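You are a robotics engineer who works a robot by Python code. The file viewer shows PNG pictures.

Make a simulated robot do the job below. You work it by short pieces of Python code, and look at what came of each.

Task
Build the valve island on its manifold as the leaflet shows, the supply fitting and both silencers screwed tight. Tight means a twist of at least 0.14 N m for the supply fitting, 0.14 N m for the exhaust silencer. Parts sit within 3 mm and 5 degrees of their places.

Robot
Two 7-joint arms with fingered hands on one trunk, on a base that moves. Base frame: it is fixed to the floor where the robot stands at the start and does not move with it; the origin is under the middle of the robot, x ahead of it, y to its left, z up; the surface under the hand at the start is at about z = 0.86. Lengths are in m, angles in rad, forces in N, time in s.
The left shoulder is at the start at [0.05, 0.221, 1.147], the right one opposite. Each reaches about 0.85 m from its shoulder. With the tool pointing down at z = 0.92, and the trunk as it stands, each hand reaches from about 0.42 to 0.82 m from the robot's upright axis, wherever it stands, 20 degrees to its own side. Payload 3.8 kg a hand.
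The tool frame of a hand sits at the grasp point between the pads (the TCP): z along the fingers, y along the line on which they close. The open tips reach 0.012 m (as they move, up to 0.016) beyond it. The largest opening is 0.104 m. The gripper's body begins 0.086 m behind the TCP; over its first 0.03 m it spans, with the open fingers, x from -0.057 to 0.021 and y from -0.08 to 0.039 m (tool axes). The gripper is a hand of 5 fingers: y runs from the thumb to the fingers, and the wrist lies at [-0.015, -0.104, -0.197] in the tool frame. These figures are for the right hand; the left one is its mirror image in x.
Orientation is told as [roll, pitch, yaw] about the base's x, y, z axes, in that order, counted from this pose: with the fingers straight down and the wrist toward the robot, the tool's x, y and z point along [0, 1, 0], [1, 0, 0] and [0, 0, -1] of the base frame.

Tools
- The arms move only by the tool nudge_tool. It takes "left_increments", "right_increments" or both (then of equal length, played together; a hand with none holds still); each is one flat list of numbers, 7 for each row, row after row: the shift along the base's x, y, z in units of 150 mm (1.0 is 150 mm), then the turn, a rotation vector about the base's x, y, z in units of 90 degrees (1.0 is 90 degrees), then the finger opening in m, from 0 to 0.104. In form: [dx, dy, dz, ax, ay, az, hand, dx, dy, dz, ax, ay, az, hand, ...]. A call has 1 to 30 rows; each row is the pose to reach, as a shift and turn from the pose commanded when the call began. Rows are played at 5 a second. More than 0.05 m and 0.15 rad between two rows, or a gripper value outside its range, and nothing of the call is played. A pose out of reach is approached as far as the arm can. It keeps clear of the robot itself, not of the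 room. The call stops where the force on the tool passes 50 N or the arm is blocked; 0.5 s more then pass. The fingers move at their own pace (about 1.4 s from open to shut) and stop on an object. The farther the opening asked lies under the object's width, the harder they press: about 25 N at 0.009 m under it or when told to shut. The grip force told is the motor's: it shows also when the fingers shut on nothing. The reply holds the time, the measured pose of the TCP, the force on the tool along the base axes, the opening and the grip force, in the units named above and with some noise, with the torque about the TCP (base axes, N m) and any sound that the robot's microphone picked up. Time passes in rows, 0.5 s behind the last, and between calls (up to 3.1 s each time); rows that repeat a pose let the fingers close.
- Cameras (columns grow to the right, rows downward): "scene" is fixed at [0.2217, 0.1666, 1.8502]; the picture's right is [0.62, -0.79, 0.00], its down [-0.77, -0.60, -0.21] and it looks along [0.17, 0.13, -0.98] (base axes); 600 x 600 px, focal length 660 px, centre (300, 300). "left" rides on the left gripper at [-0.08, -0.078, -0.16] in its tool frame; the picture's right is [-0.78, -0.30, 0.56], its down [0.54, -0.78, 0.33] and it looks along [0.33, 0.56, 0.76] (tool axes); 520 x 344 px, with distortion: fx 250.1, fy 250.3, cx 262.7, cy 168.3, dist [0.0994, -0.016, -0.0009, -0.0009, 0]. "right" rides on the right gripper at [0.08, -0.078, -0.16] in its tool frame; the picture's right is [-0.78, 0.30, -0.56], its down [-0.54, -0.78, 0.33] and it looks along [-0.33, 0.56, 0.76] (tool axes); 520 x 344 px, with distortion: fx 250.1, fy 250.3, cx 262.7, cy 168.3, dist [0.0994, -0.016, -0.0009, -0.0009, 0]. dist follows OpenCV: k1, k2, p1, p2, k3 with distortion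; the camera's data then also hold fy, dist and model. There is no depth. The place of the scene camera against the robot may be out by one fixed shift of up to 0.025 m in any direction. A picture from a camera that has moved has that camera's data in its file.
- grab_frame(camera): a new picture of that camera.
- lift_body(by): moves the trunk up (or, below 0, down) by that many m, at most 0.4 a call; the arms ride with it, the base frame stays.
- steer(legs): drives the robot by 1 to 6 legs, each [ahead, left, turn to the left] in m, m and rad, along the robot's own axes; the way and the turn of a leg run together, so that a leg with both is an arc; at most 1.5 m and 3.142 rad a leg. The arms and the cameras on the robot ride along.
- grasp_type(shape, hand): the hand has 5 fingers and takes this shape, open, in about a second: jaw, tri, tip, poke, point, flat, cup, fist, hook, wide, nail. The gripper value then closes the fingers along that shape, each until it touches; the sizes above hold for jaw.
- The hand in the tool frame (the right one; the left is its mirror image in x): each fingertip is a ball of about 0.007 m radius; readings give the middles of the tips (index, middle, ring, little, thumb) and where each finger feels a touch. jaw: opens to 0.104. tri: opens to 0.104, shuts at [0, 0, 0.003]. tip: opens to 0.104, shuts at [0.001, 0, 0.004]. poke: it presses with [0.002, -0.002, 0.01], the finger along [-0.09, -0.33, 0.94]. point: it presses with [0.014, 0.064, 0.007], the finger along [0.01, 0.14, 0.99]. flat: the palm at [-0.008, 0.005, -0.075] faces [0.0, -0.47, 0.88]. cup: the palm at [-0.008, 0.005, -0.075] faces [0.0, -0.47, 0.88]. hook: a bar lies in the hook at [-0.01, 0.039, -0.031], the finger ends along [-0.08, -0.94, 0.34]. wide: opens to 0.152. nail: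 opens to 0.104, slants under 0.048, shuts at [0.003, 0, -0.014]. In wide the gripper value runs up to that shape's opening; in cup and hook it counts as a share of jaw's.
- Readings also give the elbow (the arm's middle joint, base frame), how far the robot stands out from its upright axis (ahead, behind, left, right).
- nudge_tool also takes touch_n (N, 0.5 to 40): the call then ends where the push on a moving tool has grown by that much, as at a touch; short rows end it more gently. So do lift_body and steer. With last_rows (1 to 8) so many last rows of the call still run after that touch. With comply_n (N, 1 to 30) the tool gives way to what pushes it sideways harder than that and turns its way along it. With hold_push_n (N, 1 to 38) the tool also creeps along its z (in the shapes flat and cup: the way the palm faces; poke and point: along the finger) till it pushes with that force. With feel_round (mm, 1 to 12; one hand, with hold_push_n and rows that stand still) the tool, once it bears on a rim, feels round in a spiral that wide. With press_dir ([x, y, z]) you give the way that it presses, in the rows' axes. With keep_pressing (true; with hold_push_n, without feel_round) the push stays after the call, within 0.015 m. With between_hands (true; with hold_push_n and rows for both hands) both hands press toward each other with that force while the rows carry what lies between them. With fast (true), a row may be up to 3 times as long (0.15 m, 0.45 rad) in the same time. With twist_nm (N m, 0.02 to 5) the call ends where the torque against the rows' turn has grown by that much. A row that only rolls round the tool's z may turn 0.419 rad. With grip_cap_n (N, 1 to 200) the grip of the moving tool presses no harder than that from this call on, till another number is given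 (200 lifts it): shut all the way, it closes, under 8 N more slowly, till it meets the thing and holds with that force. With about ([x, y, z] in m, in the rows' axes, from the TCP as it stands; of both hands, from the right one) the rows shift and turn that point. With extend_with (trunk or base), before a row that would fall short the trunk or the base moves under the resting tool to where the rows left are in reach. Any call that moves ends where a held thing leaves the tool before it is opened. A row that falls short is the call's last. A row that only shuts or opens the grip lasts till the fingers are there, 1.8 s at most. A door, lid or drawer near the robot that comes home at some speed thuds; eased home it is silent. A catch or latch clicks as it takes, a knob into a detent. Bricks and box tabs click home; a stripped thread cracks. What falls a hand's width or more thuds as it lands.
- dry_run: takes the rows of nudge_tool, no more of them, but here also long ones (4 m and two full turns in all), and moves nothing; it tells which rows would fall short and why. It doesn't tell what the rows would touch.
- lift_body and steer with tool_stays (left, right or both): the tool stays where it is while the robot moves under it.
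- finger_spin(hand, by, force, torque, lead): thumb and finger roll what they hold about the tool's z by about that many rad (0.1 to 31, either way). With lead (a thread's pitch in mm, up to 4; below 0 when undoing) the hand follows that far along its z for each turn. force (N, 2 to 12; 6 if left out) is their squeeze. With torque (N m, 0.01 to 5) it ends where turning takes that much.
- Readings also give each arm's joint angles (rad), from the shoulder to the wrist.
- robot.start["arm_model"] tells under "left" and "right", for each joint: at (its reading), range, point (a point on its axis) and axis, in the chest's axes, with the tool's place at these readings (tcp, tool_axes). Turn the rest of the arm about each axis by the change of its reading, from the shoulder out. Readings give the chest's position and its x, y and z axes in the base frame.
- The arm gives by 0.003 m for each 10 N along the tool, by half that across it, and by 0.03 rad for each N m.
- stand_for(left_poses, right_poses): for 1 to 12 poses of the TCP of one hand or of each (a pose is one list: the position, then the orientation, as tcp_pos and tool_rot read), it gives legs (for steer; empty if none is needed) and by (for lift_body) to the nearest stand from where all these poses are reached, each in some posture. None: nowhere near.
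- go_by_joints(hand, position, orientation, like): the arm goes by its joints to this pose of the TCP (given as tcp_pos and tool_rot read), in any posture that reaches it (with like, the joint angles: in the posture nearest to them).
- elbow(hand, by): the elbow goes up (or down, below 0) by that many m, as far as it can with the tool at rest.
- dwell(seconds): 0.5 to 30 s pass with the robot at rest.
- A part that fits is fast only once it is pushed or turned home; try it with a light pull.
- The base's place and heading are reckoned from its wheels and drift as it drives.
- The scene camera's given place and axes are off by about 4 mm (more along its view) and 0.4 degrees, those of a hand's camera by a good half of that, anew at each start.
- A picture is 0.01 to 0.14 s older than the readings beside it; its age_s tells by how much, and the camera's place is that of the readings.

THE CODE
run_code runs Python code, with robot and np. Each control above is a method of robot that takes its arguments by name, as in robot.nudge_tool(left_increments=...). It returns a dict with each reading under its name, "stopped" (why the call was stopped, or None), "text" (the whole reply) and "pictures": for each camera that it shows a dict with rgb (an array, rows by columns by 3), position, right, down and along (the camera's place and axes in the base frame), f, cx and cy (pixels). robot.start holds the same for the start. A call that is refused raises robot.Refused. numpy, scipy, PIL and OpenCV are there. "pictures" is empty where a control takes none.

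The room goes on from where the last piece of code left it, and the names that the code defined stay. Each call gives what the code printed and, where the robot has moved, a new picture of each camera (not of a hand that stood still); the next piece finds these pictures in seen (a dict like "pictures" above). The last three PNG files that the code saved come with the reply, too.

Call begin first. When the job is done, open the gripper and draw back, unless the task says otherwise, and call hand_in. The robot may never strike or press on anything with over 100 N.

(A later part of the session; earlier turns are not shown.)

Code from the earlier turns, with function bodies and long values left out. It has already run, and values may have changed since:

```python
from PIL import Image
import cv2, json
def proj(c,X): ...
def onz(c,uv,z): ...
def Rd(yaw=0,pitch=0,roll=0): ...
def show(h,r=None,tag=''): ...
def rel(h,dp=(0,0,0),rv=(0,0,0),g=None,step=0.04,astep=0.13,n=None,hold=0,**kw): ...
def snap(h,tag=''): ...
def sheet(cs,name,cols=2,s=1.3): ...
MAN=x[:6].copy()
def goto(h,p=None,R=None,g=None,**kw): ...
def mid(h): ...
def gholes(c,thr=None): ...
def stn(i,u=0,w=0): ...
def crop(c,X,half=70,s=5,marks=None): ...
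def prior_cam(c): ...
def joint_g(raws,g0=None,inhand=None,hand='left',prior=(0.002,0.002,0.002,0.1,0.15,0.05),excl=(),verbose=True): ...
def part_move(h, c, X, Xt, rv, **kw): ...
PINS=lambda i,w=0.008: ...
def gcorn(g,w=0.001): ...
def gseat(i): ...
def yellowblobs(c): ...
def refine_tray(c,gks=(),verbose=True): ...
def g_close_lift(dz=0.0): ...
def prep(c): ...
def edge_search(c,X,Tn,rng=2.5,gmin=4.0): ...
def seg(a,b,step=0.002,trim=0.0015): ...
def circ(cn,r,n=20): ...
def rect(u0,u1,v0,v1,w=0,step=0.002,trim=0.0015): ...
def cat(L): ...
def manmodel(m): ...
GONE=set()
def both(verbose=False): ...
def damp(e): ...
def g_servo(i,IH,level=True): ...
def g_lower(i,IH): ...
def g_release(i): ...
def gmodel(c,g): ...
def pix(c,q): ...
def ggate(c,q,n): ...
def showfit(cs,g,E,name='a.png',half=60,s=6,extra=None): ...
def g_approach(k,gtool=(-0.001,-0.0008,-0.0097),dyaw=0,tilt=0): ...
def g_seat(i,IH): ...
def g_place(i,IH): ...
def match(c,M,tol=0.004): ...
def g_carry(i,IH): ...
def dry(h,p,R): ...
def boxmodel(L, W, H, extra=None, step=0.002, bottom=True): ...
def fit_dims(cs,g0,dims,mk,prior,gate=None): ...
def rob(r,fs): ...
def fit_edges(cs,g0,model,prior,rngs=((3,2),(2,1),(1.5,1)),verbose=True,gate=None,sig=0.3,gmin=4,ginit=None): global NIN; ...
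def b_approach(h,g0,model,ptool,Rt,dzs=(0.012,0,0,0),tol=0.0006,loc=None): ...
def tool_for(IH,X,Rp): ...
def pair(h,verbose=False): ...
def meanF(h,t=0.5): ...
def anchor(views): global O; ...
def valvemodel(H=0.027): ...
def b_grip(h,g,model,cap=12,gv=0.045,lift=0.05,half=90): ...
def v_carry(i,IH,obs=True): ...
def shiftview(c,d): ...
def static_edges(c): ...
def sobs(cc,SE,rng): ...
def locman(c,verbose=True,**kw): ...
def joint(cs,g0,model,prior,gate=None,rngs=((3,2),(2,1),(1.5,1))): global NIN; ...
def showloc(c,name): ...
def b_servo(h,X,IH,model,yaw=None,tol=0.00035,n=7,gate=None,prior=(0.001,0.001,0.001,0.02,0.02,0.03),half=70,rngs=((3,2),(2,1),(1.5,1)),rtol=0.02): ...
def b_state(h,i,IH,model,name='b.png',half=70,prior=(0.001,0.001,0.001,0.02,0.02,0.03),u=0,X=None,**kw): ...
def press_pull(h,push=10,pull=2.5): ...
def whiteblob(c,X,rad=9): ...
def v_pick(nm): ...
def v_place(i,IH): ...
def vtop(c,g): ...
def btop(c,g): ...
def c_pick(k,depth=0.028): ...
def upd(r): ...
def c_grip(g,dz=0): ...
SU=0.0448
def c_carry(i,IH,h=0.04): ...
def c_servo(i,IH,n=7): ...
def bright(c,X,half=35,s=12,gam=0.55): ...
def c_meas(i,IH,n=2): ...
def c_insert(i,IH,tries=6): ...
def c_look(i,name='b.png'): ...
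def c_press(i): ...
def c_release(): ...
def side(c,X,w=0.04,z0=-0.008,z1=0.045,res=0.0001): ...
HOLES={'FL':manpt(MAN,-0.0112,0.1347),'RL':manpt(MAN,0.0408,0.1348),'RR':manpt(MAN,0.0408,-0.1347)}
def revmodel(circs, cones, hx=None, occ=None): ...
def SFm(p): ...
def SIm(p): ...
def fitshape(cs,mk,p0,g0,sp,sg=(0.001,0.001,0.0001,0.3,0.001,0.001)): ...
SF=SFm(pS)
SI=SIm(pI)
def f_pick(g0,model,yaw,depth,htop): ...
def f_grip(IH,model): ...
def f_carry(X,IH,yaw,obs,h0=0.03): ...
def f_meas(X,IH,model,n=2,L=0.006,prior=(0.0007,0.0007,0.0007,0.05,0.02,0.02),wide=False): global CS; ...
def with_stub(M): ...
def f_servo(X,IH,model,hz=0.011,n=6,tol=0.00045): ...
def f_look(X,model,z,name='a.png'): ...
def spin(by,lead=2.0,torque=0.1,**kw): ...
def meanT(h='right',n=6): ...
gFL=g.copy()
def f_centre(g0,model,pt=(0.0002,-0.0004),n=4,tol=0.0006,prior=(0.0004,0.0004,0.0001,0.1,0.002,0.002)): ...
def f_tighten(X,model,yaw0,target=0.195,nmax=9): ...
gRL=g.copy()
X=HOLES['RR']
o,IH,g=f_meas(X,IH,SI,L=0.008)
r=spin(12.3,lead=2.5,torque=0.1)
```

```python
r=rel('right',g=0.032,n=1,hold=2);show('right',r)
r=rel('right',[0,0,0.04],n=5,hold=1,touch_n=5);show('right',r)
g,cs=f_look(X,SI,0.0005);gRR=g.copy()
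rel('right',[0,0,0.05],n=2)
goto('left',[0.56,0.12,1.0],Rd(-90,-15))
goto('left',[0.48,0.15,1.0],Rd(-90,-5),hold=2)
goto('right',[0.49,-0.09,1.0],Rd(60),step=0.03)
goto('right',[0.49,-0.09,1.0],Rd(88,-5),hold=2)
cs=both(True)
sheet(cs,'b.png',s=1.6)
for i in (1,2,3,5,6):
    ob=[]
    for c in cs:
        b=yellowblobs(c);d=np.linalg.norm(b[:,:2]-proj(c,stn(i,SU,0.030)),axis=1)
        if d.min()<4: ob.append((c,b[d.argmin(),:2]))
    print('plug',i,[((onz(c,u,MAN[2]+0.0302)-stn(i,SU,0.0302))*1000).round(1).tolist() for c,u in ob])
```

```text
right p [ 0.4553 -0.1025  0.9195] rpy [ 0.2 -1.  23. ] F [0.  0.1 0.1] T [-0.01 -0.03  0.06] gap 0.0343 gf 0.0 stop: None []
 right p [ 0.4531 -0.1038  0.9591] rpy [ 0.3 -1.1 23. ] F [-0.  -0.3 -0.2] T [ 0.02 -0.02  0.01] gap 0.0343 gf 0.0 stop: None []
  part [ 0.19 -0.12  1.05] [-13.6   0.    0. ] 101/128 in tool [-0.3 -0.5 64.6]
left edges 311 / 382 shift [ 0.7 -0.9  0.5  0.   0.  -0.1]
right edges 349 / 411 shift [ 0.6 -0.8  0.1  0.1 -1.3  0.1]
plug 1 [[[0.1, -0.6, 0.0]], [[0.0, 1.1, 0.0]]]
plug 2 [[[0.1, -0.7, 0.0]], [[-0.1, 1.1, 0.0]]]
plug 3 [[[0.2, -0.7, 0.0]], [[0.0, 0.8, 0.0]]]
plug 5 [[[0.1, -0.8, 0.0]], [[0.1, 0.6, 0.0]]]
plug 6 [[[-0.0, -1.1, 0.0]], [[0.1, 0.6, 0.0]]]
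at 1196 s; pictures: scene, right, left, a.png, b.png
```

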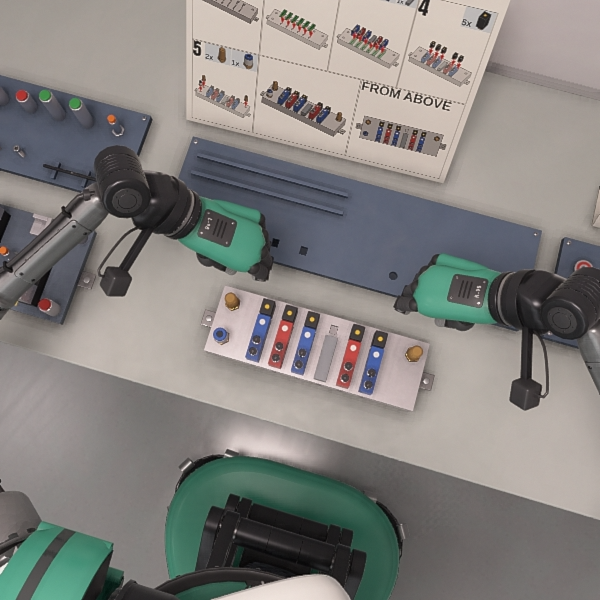

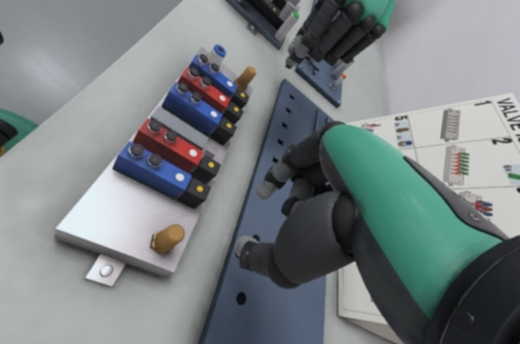

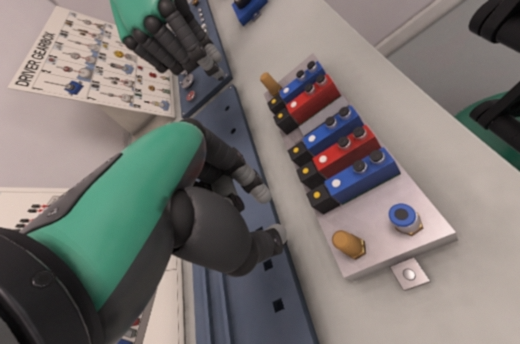

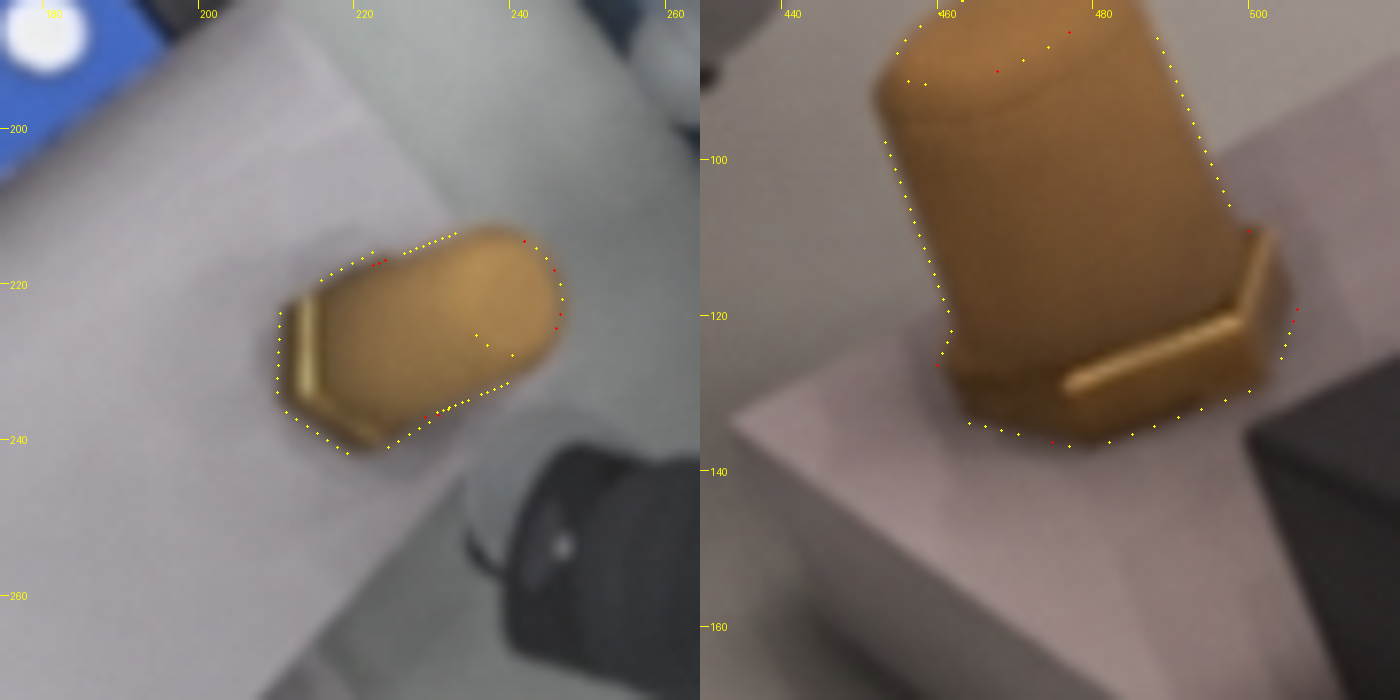

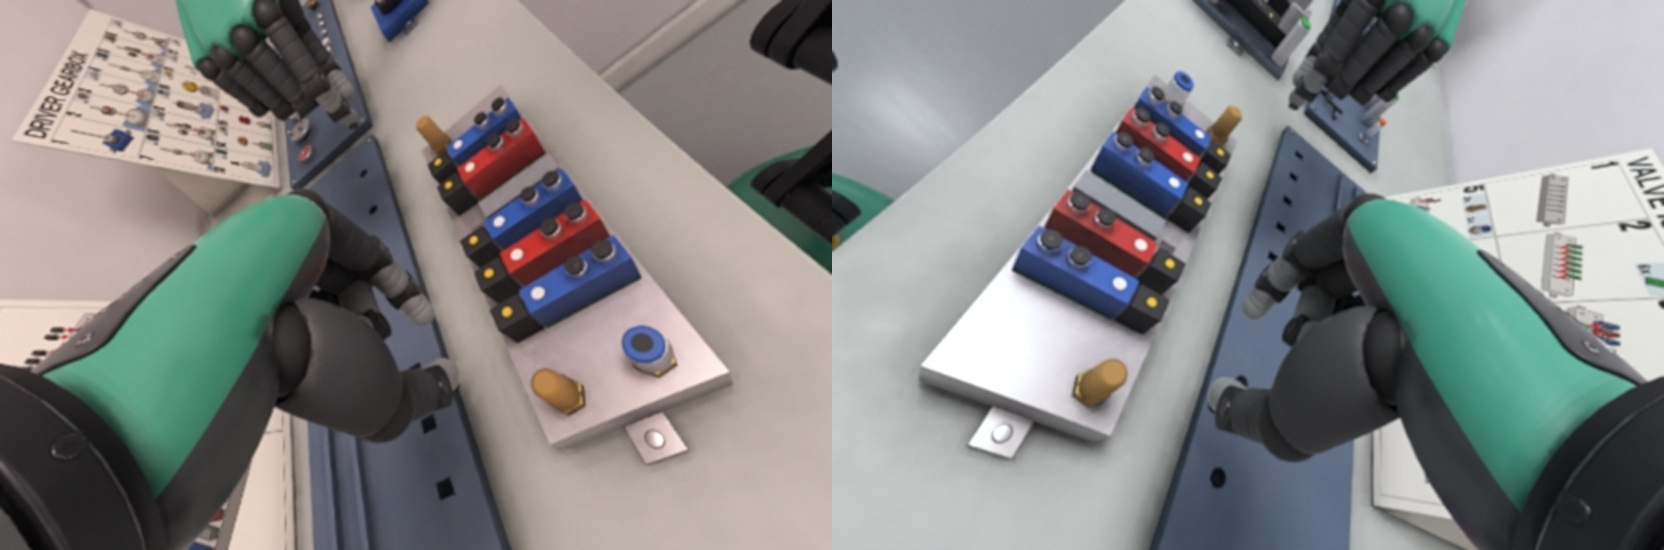

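```python
goto('left',[0.50,0.26,1.06],Rd(-70),step=0.03)
goto('right',[0.50,-0.22,1.06],Rd(70),step=0.03)
rel('left',g=0.09,n=1,hold=2,grip_cap_n=200);rel('right',g=0.09,n=1,hold=2,grip_cap_n=200)
show('left');show('right')
c=snap('scene');s0=robot.start['pictures']['scene']['rgb']
Image.fromarray(np.hstack([s0,c['rgb']])).save('a.png')
A=cv2.resize(c['rgb'][70:180,345:465],None,fx=6,fy=6,interpolation=cv2.INTER_CUBIC)
B=cv2.resize(c['rgb'][265:430,190:450],None,fx=4,fy=4,interpolation=cv2.INTER_CUBIC)
Image.fromarray(np.hstack([A,B])).save('b.png')
cs=both(True)
for nm,M,g0 in (('FL',SF,gFL),('RL',SI,gRL),('RR',SI,gRR)):
    g,E=fit_edges(cs,g0,M,(0.001,0.001,0.001,0.2,0.02,0.02),verbose=False);print(nm,((g[:3]-HOLES[nm])*1000).round(1),np.degrees(g[3:]).round(1),'was',np.degrees(g0[3]).round(1),NIN)
```

```text
left p [0.5    0.2602 1.0596] rpy [  0.1   0.1 -70.1] F [-0.   0.2 -0.5] T [-0.04  0.01  0.02] gap 0.0911 gf 0.1 stop: None 
 right p [ 0.5005 -0.2233  1.06  ] rpy [ 0.1  0.4 70.2] F [0.8 0.6 0.2] T [ 0.05  0.01 -0.03] gap 0.0891 gf 0.1 stop: None 
left edges 265 / 353 shift [ 0.3 -0.1  0.5 -0.8 -1.2  0.3]
right edges 286 / 342 shift [-0.2 -0.1 -0.4 -1.2 -0.4 -0.5]
FL [0.4 0.1 0.8] [11.8 -0.7  0.1] was 9.7 46
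RL [-0.2  0.8  3.3] [ 5.8 -0.2  0. ] was 8.0 62
RR [ 0.3 -0.3  1.2] [-15.6  -0.8  -0.4] was -13.6 80
at 1202 s; pictures: scene, right, left, a.png, b.png
```

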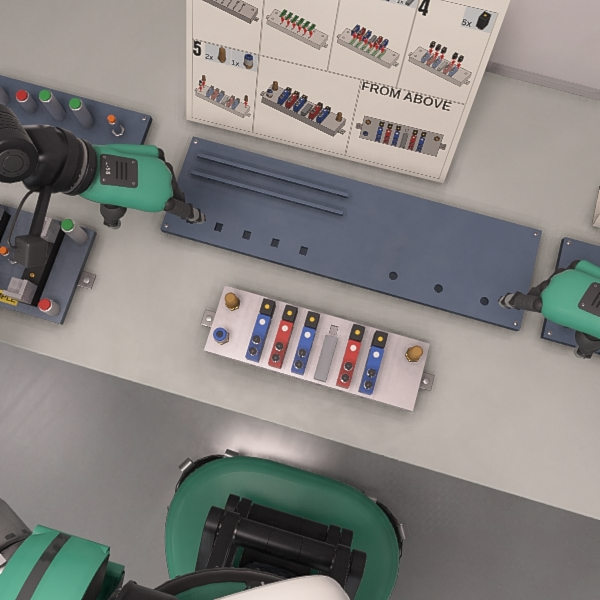

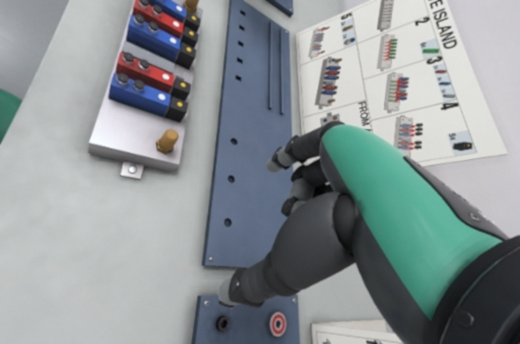

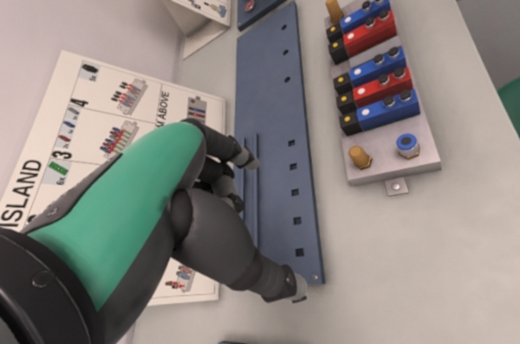

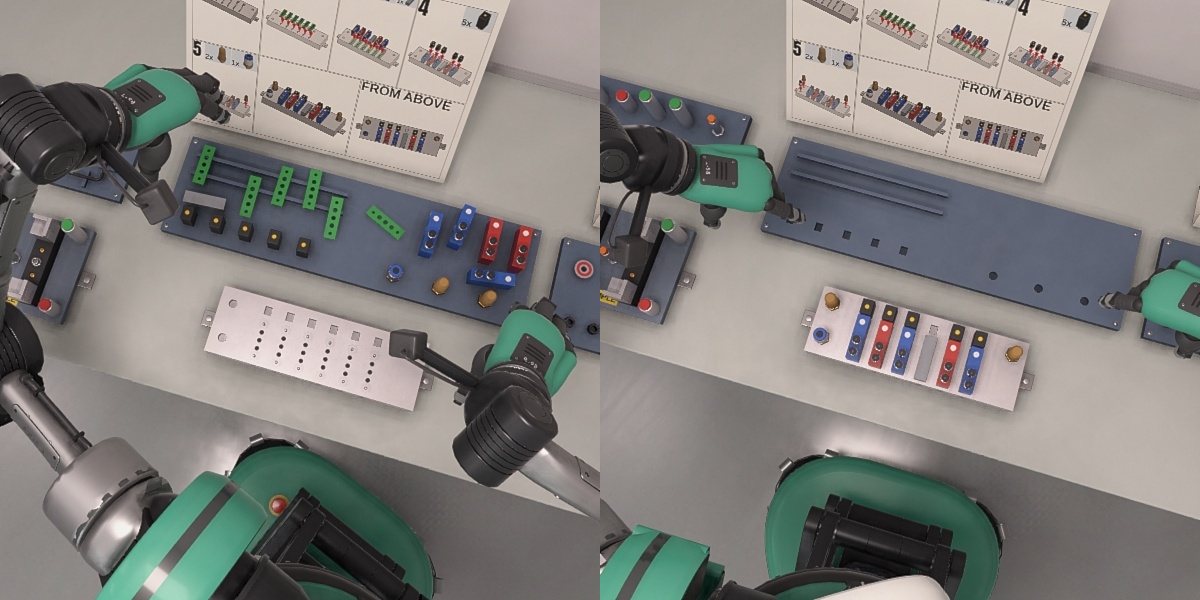

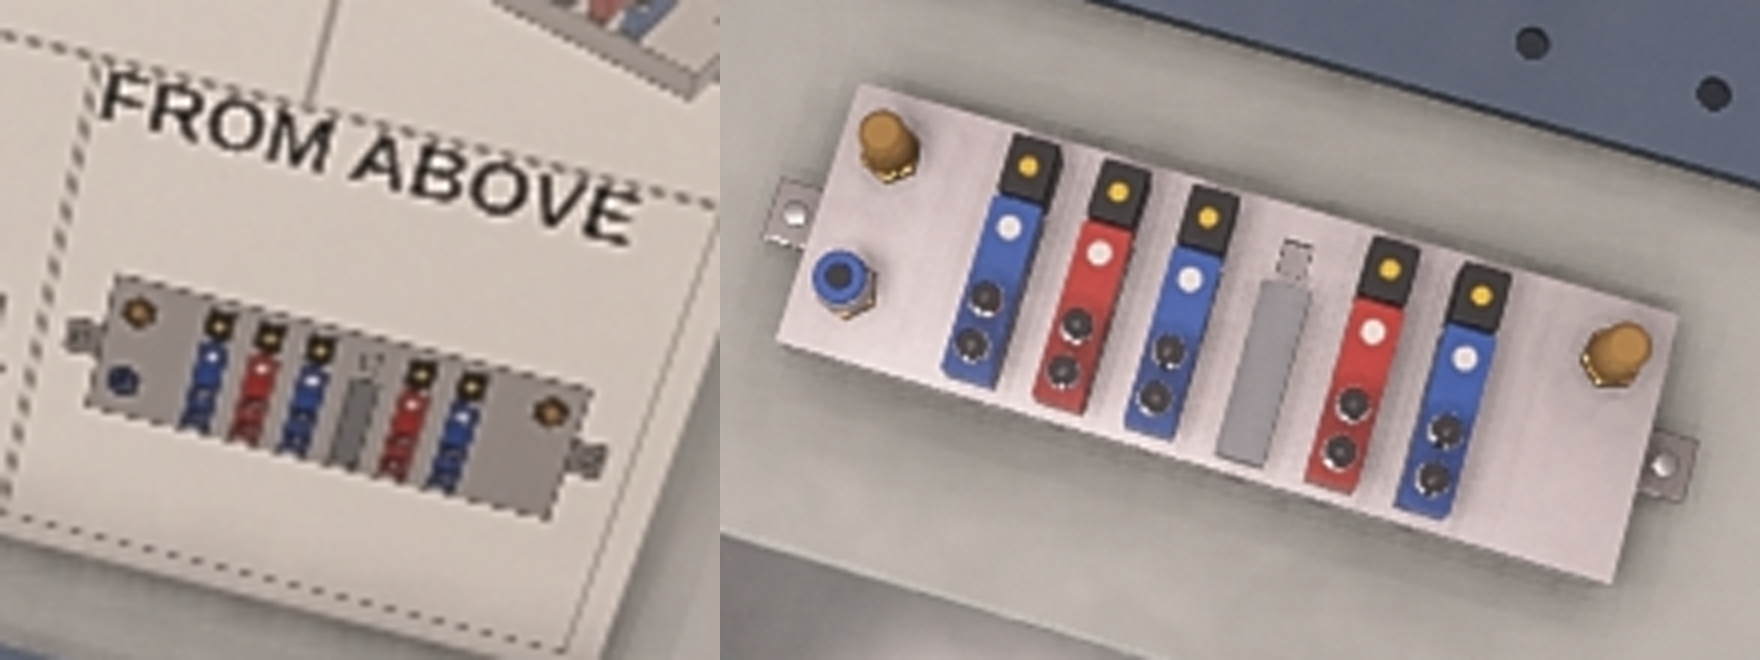

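```python
goto('left',[0.58,0.25,1.02],Rd(-90,-15),g=0.03,step=0.03)
goto('left',HOLES['RL']+[0.125,0.08,0.06],Rd(-90,-28),hold=2,step=0.02)
goto('right',[0.50,-0.02,1.01],Rd(70),g=0.03,hold=2,step=0.03)
cs=both(True)
for nm,M,g0,f in (('FL',SF,gFL,'a.png'),('RL',SI,gRL,'b.png')):
    g,E=fit_edges(cs,g0,M,(0.001,0.001,0.003,0.2,0.02,0.02),verbose=False,rngs=((4,3),(3,2),(2,1),(1.5,1)));print(nm,((g[:3]-HOLES[nm])*1000).round(1),np.degrees(g[3:]).round(1),'was',np.degrees(g0[3]).round(1),NIN)
    showfit(cs,g,E,f,half=45,s=7)
goto('right',[0.50,-0.22,1.06],Rd(70),step=0.03)
rel('left',[0,0,0.07],n=3)
goto('left',[0.50,0.26,1.06],Rd(-70),step=0.03)
rel('left',g=0.09,n=1,hold=2);rel('right',g=0.09,n=1,hold=2);show('left');show('right')
```

```text
left edges 181 / 277 shift [ 0.1 -1.4 -0.4  1.5 -0.4 -0.8]
right edges 402 / 434 shift [-0.2 -0.  -0.4 -0.3  0.1  1. ]
FL [0.2 0.1 0.9] [10.  -0.2  0.5] was 9.7 99
RL [ 0.1 -0.1  1.1] [ 7.4 -0.8 -0. ] was 8.0 108
 left p [0.5024 0.2605 1.0607] rpy [  0.4   0.  -70. ] F [-0.6 -0.2 -1. ] T [0.02 0.   0.01] gap 0.091 gf 0.0 stop: None 
 right p [ 0.4975 -0.217   1.0576] rpy [-0.3  0.2 70.2] F [-0.3 -0.5 -0.2] T [-0.01 -0.02 -0.01] gap 0.0907 gf 0.0 stop: None
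at 1214 s; pictures: scene, right, left, a.png, b.png
```

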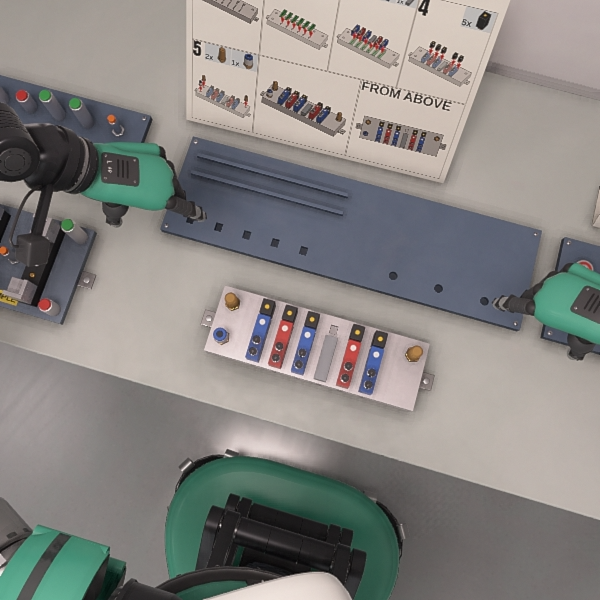

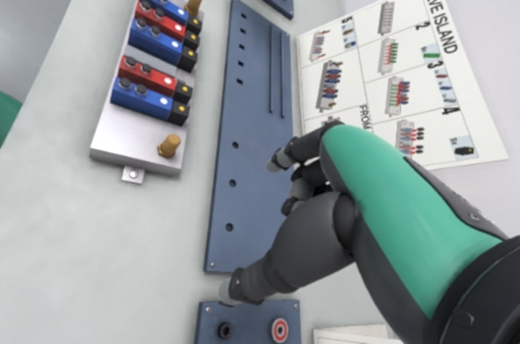

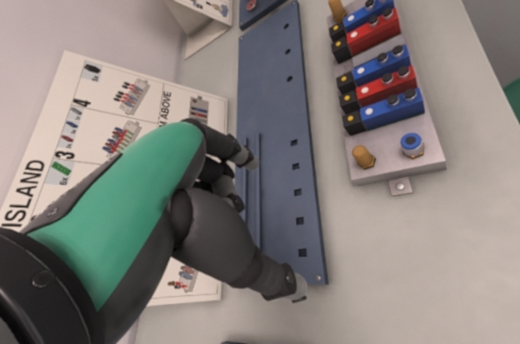

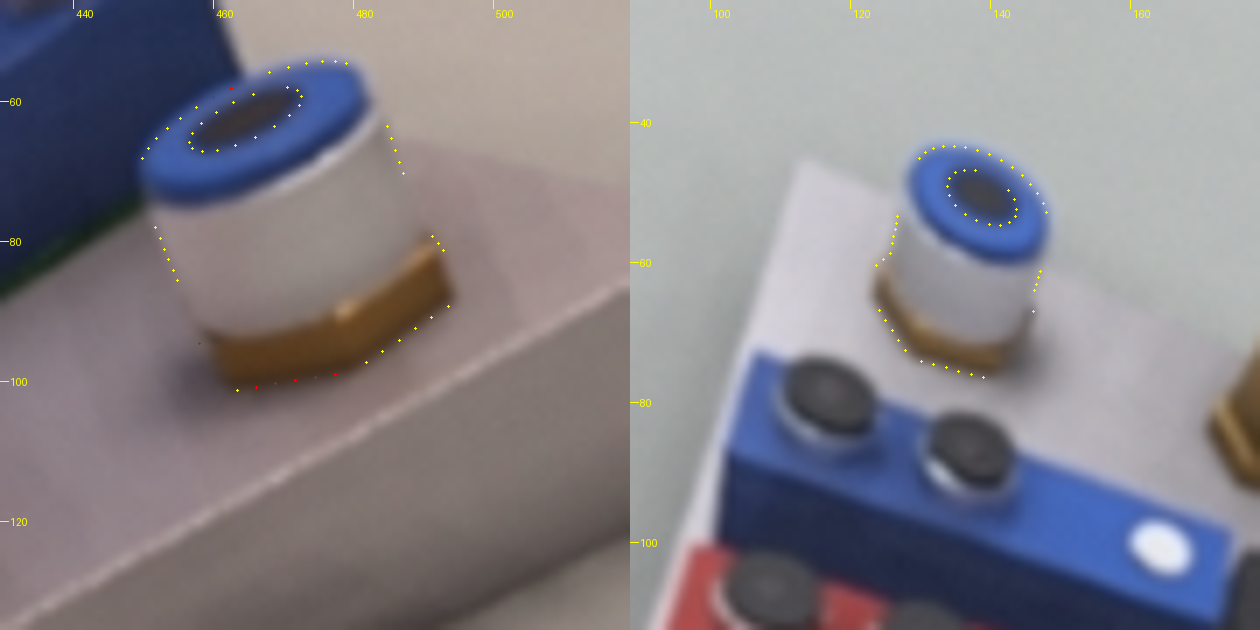

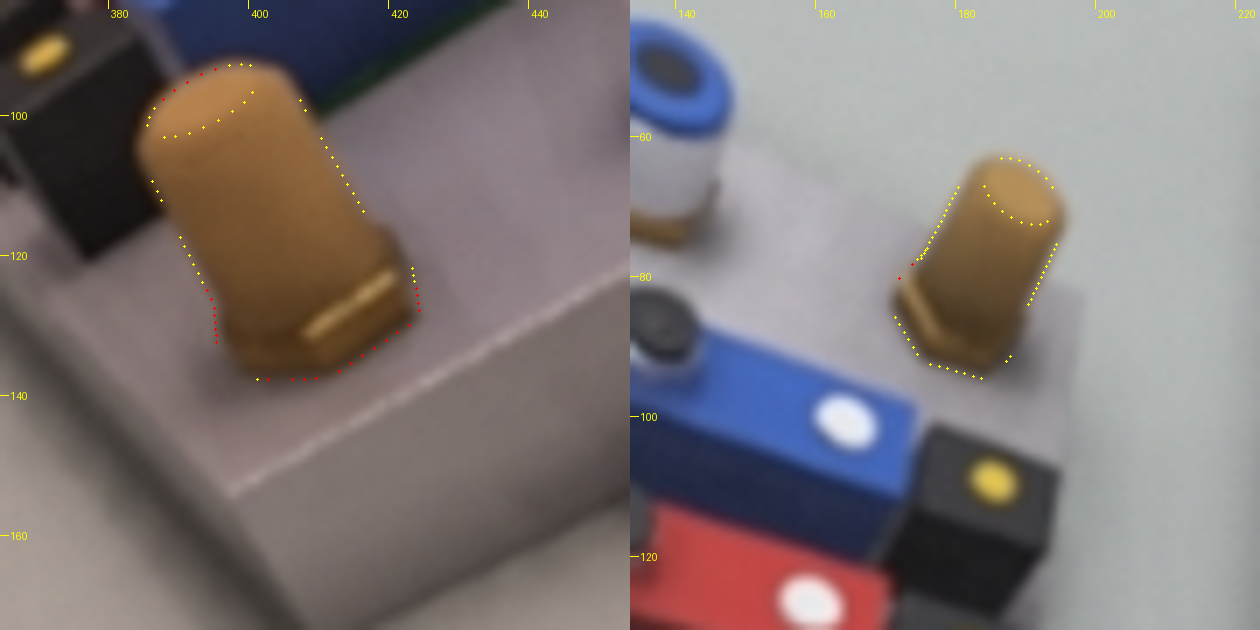

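Request:
hand_in()

```text
Handed in.
```

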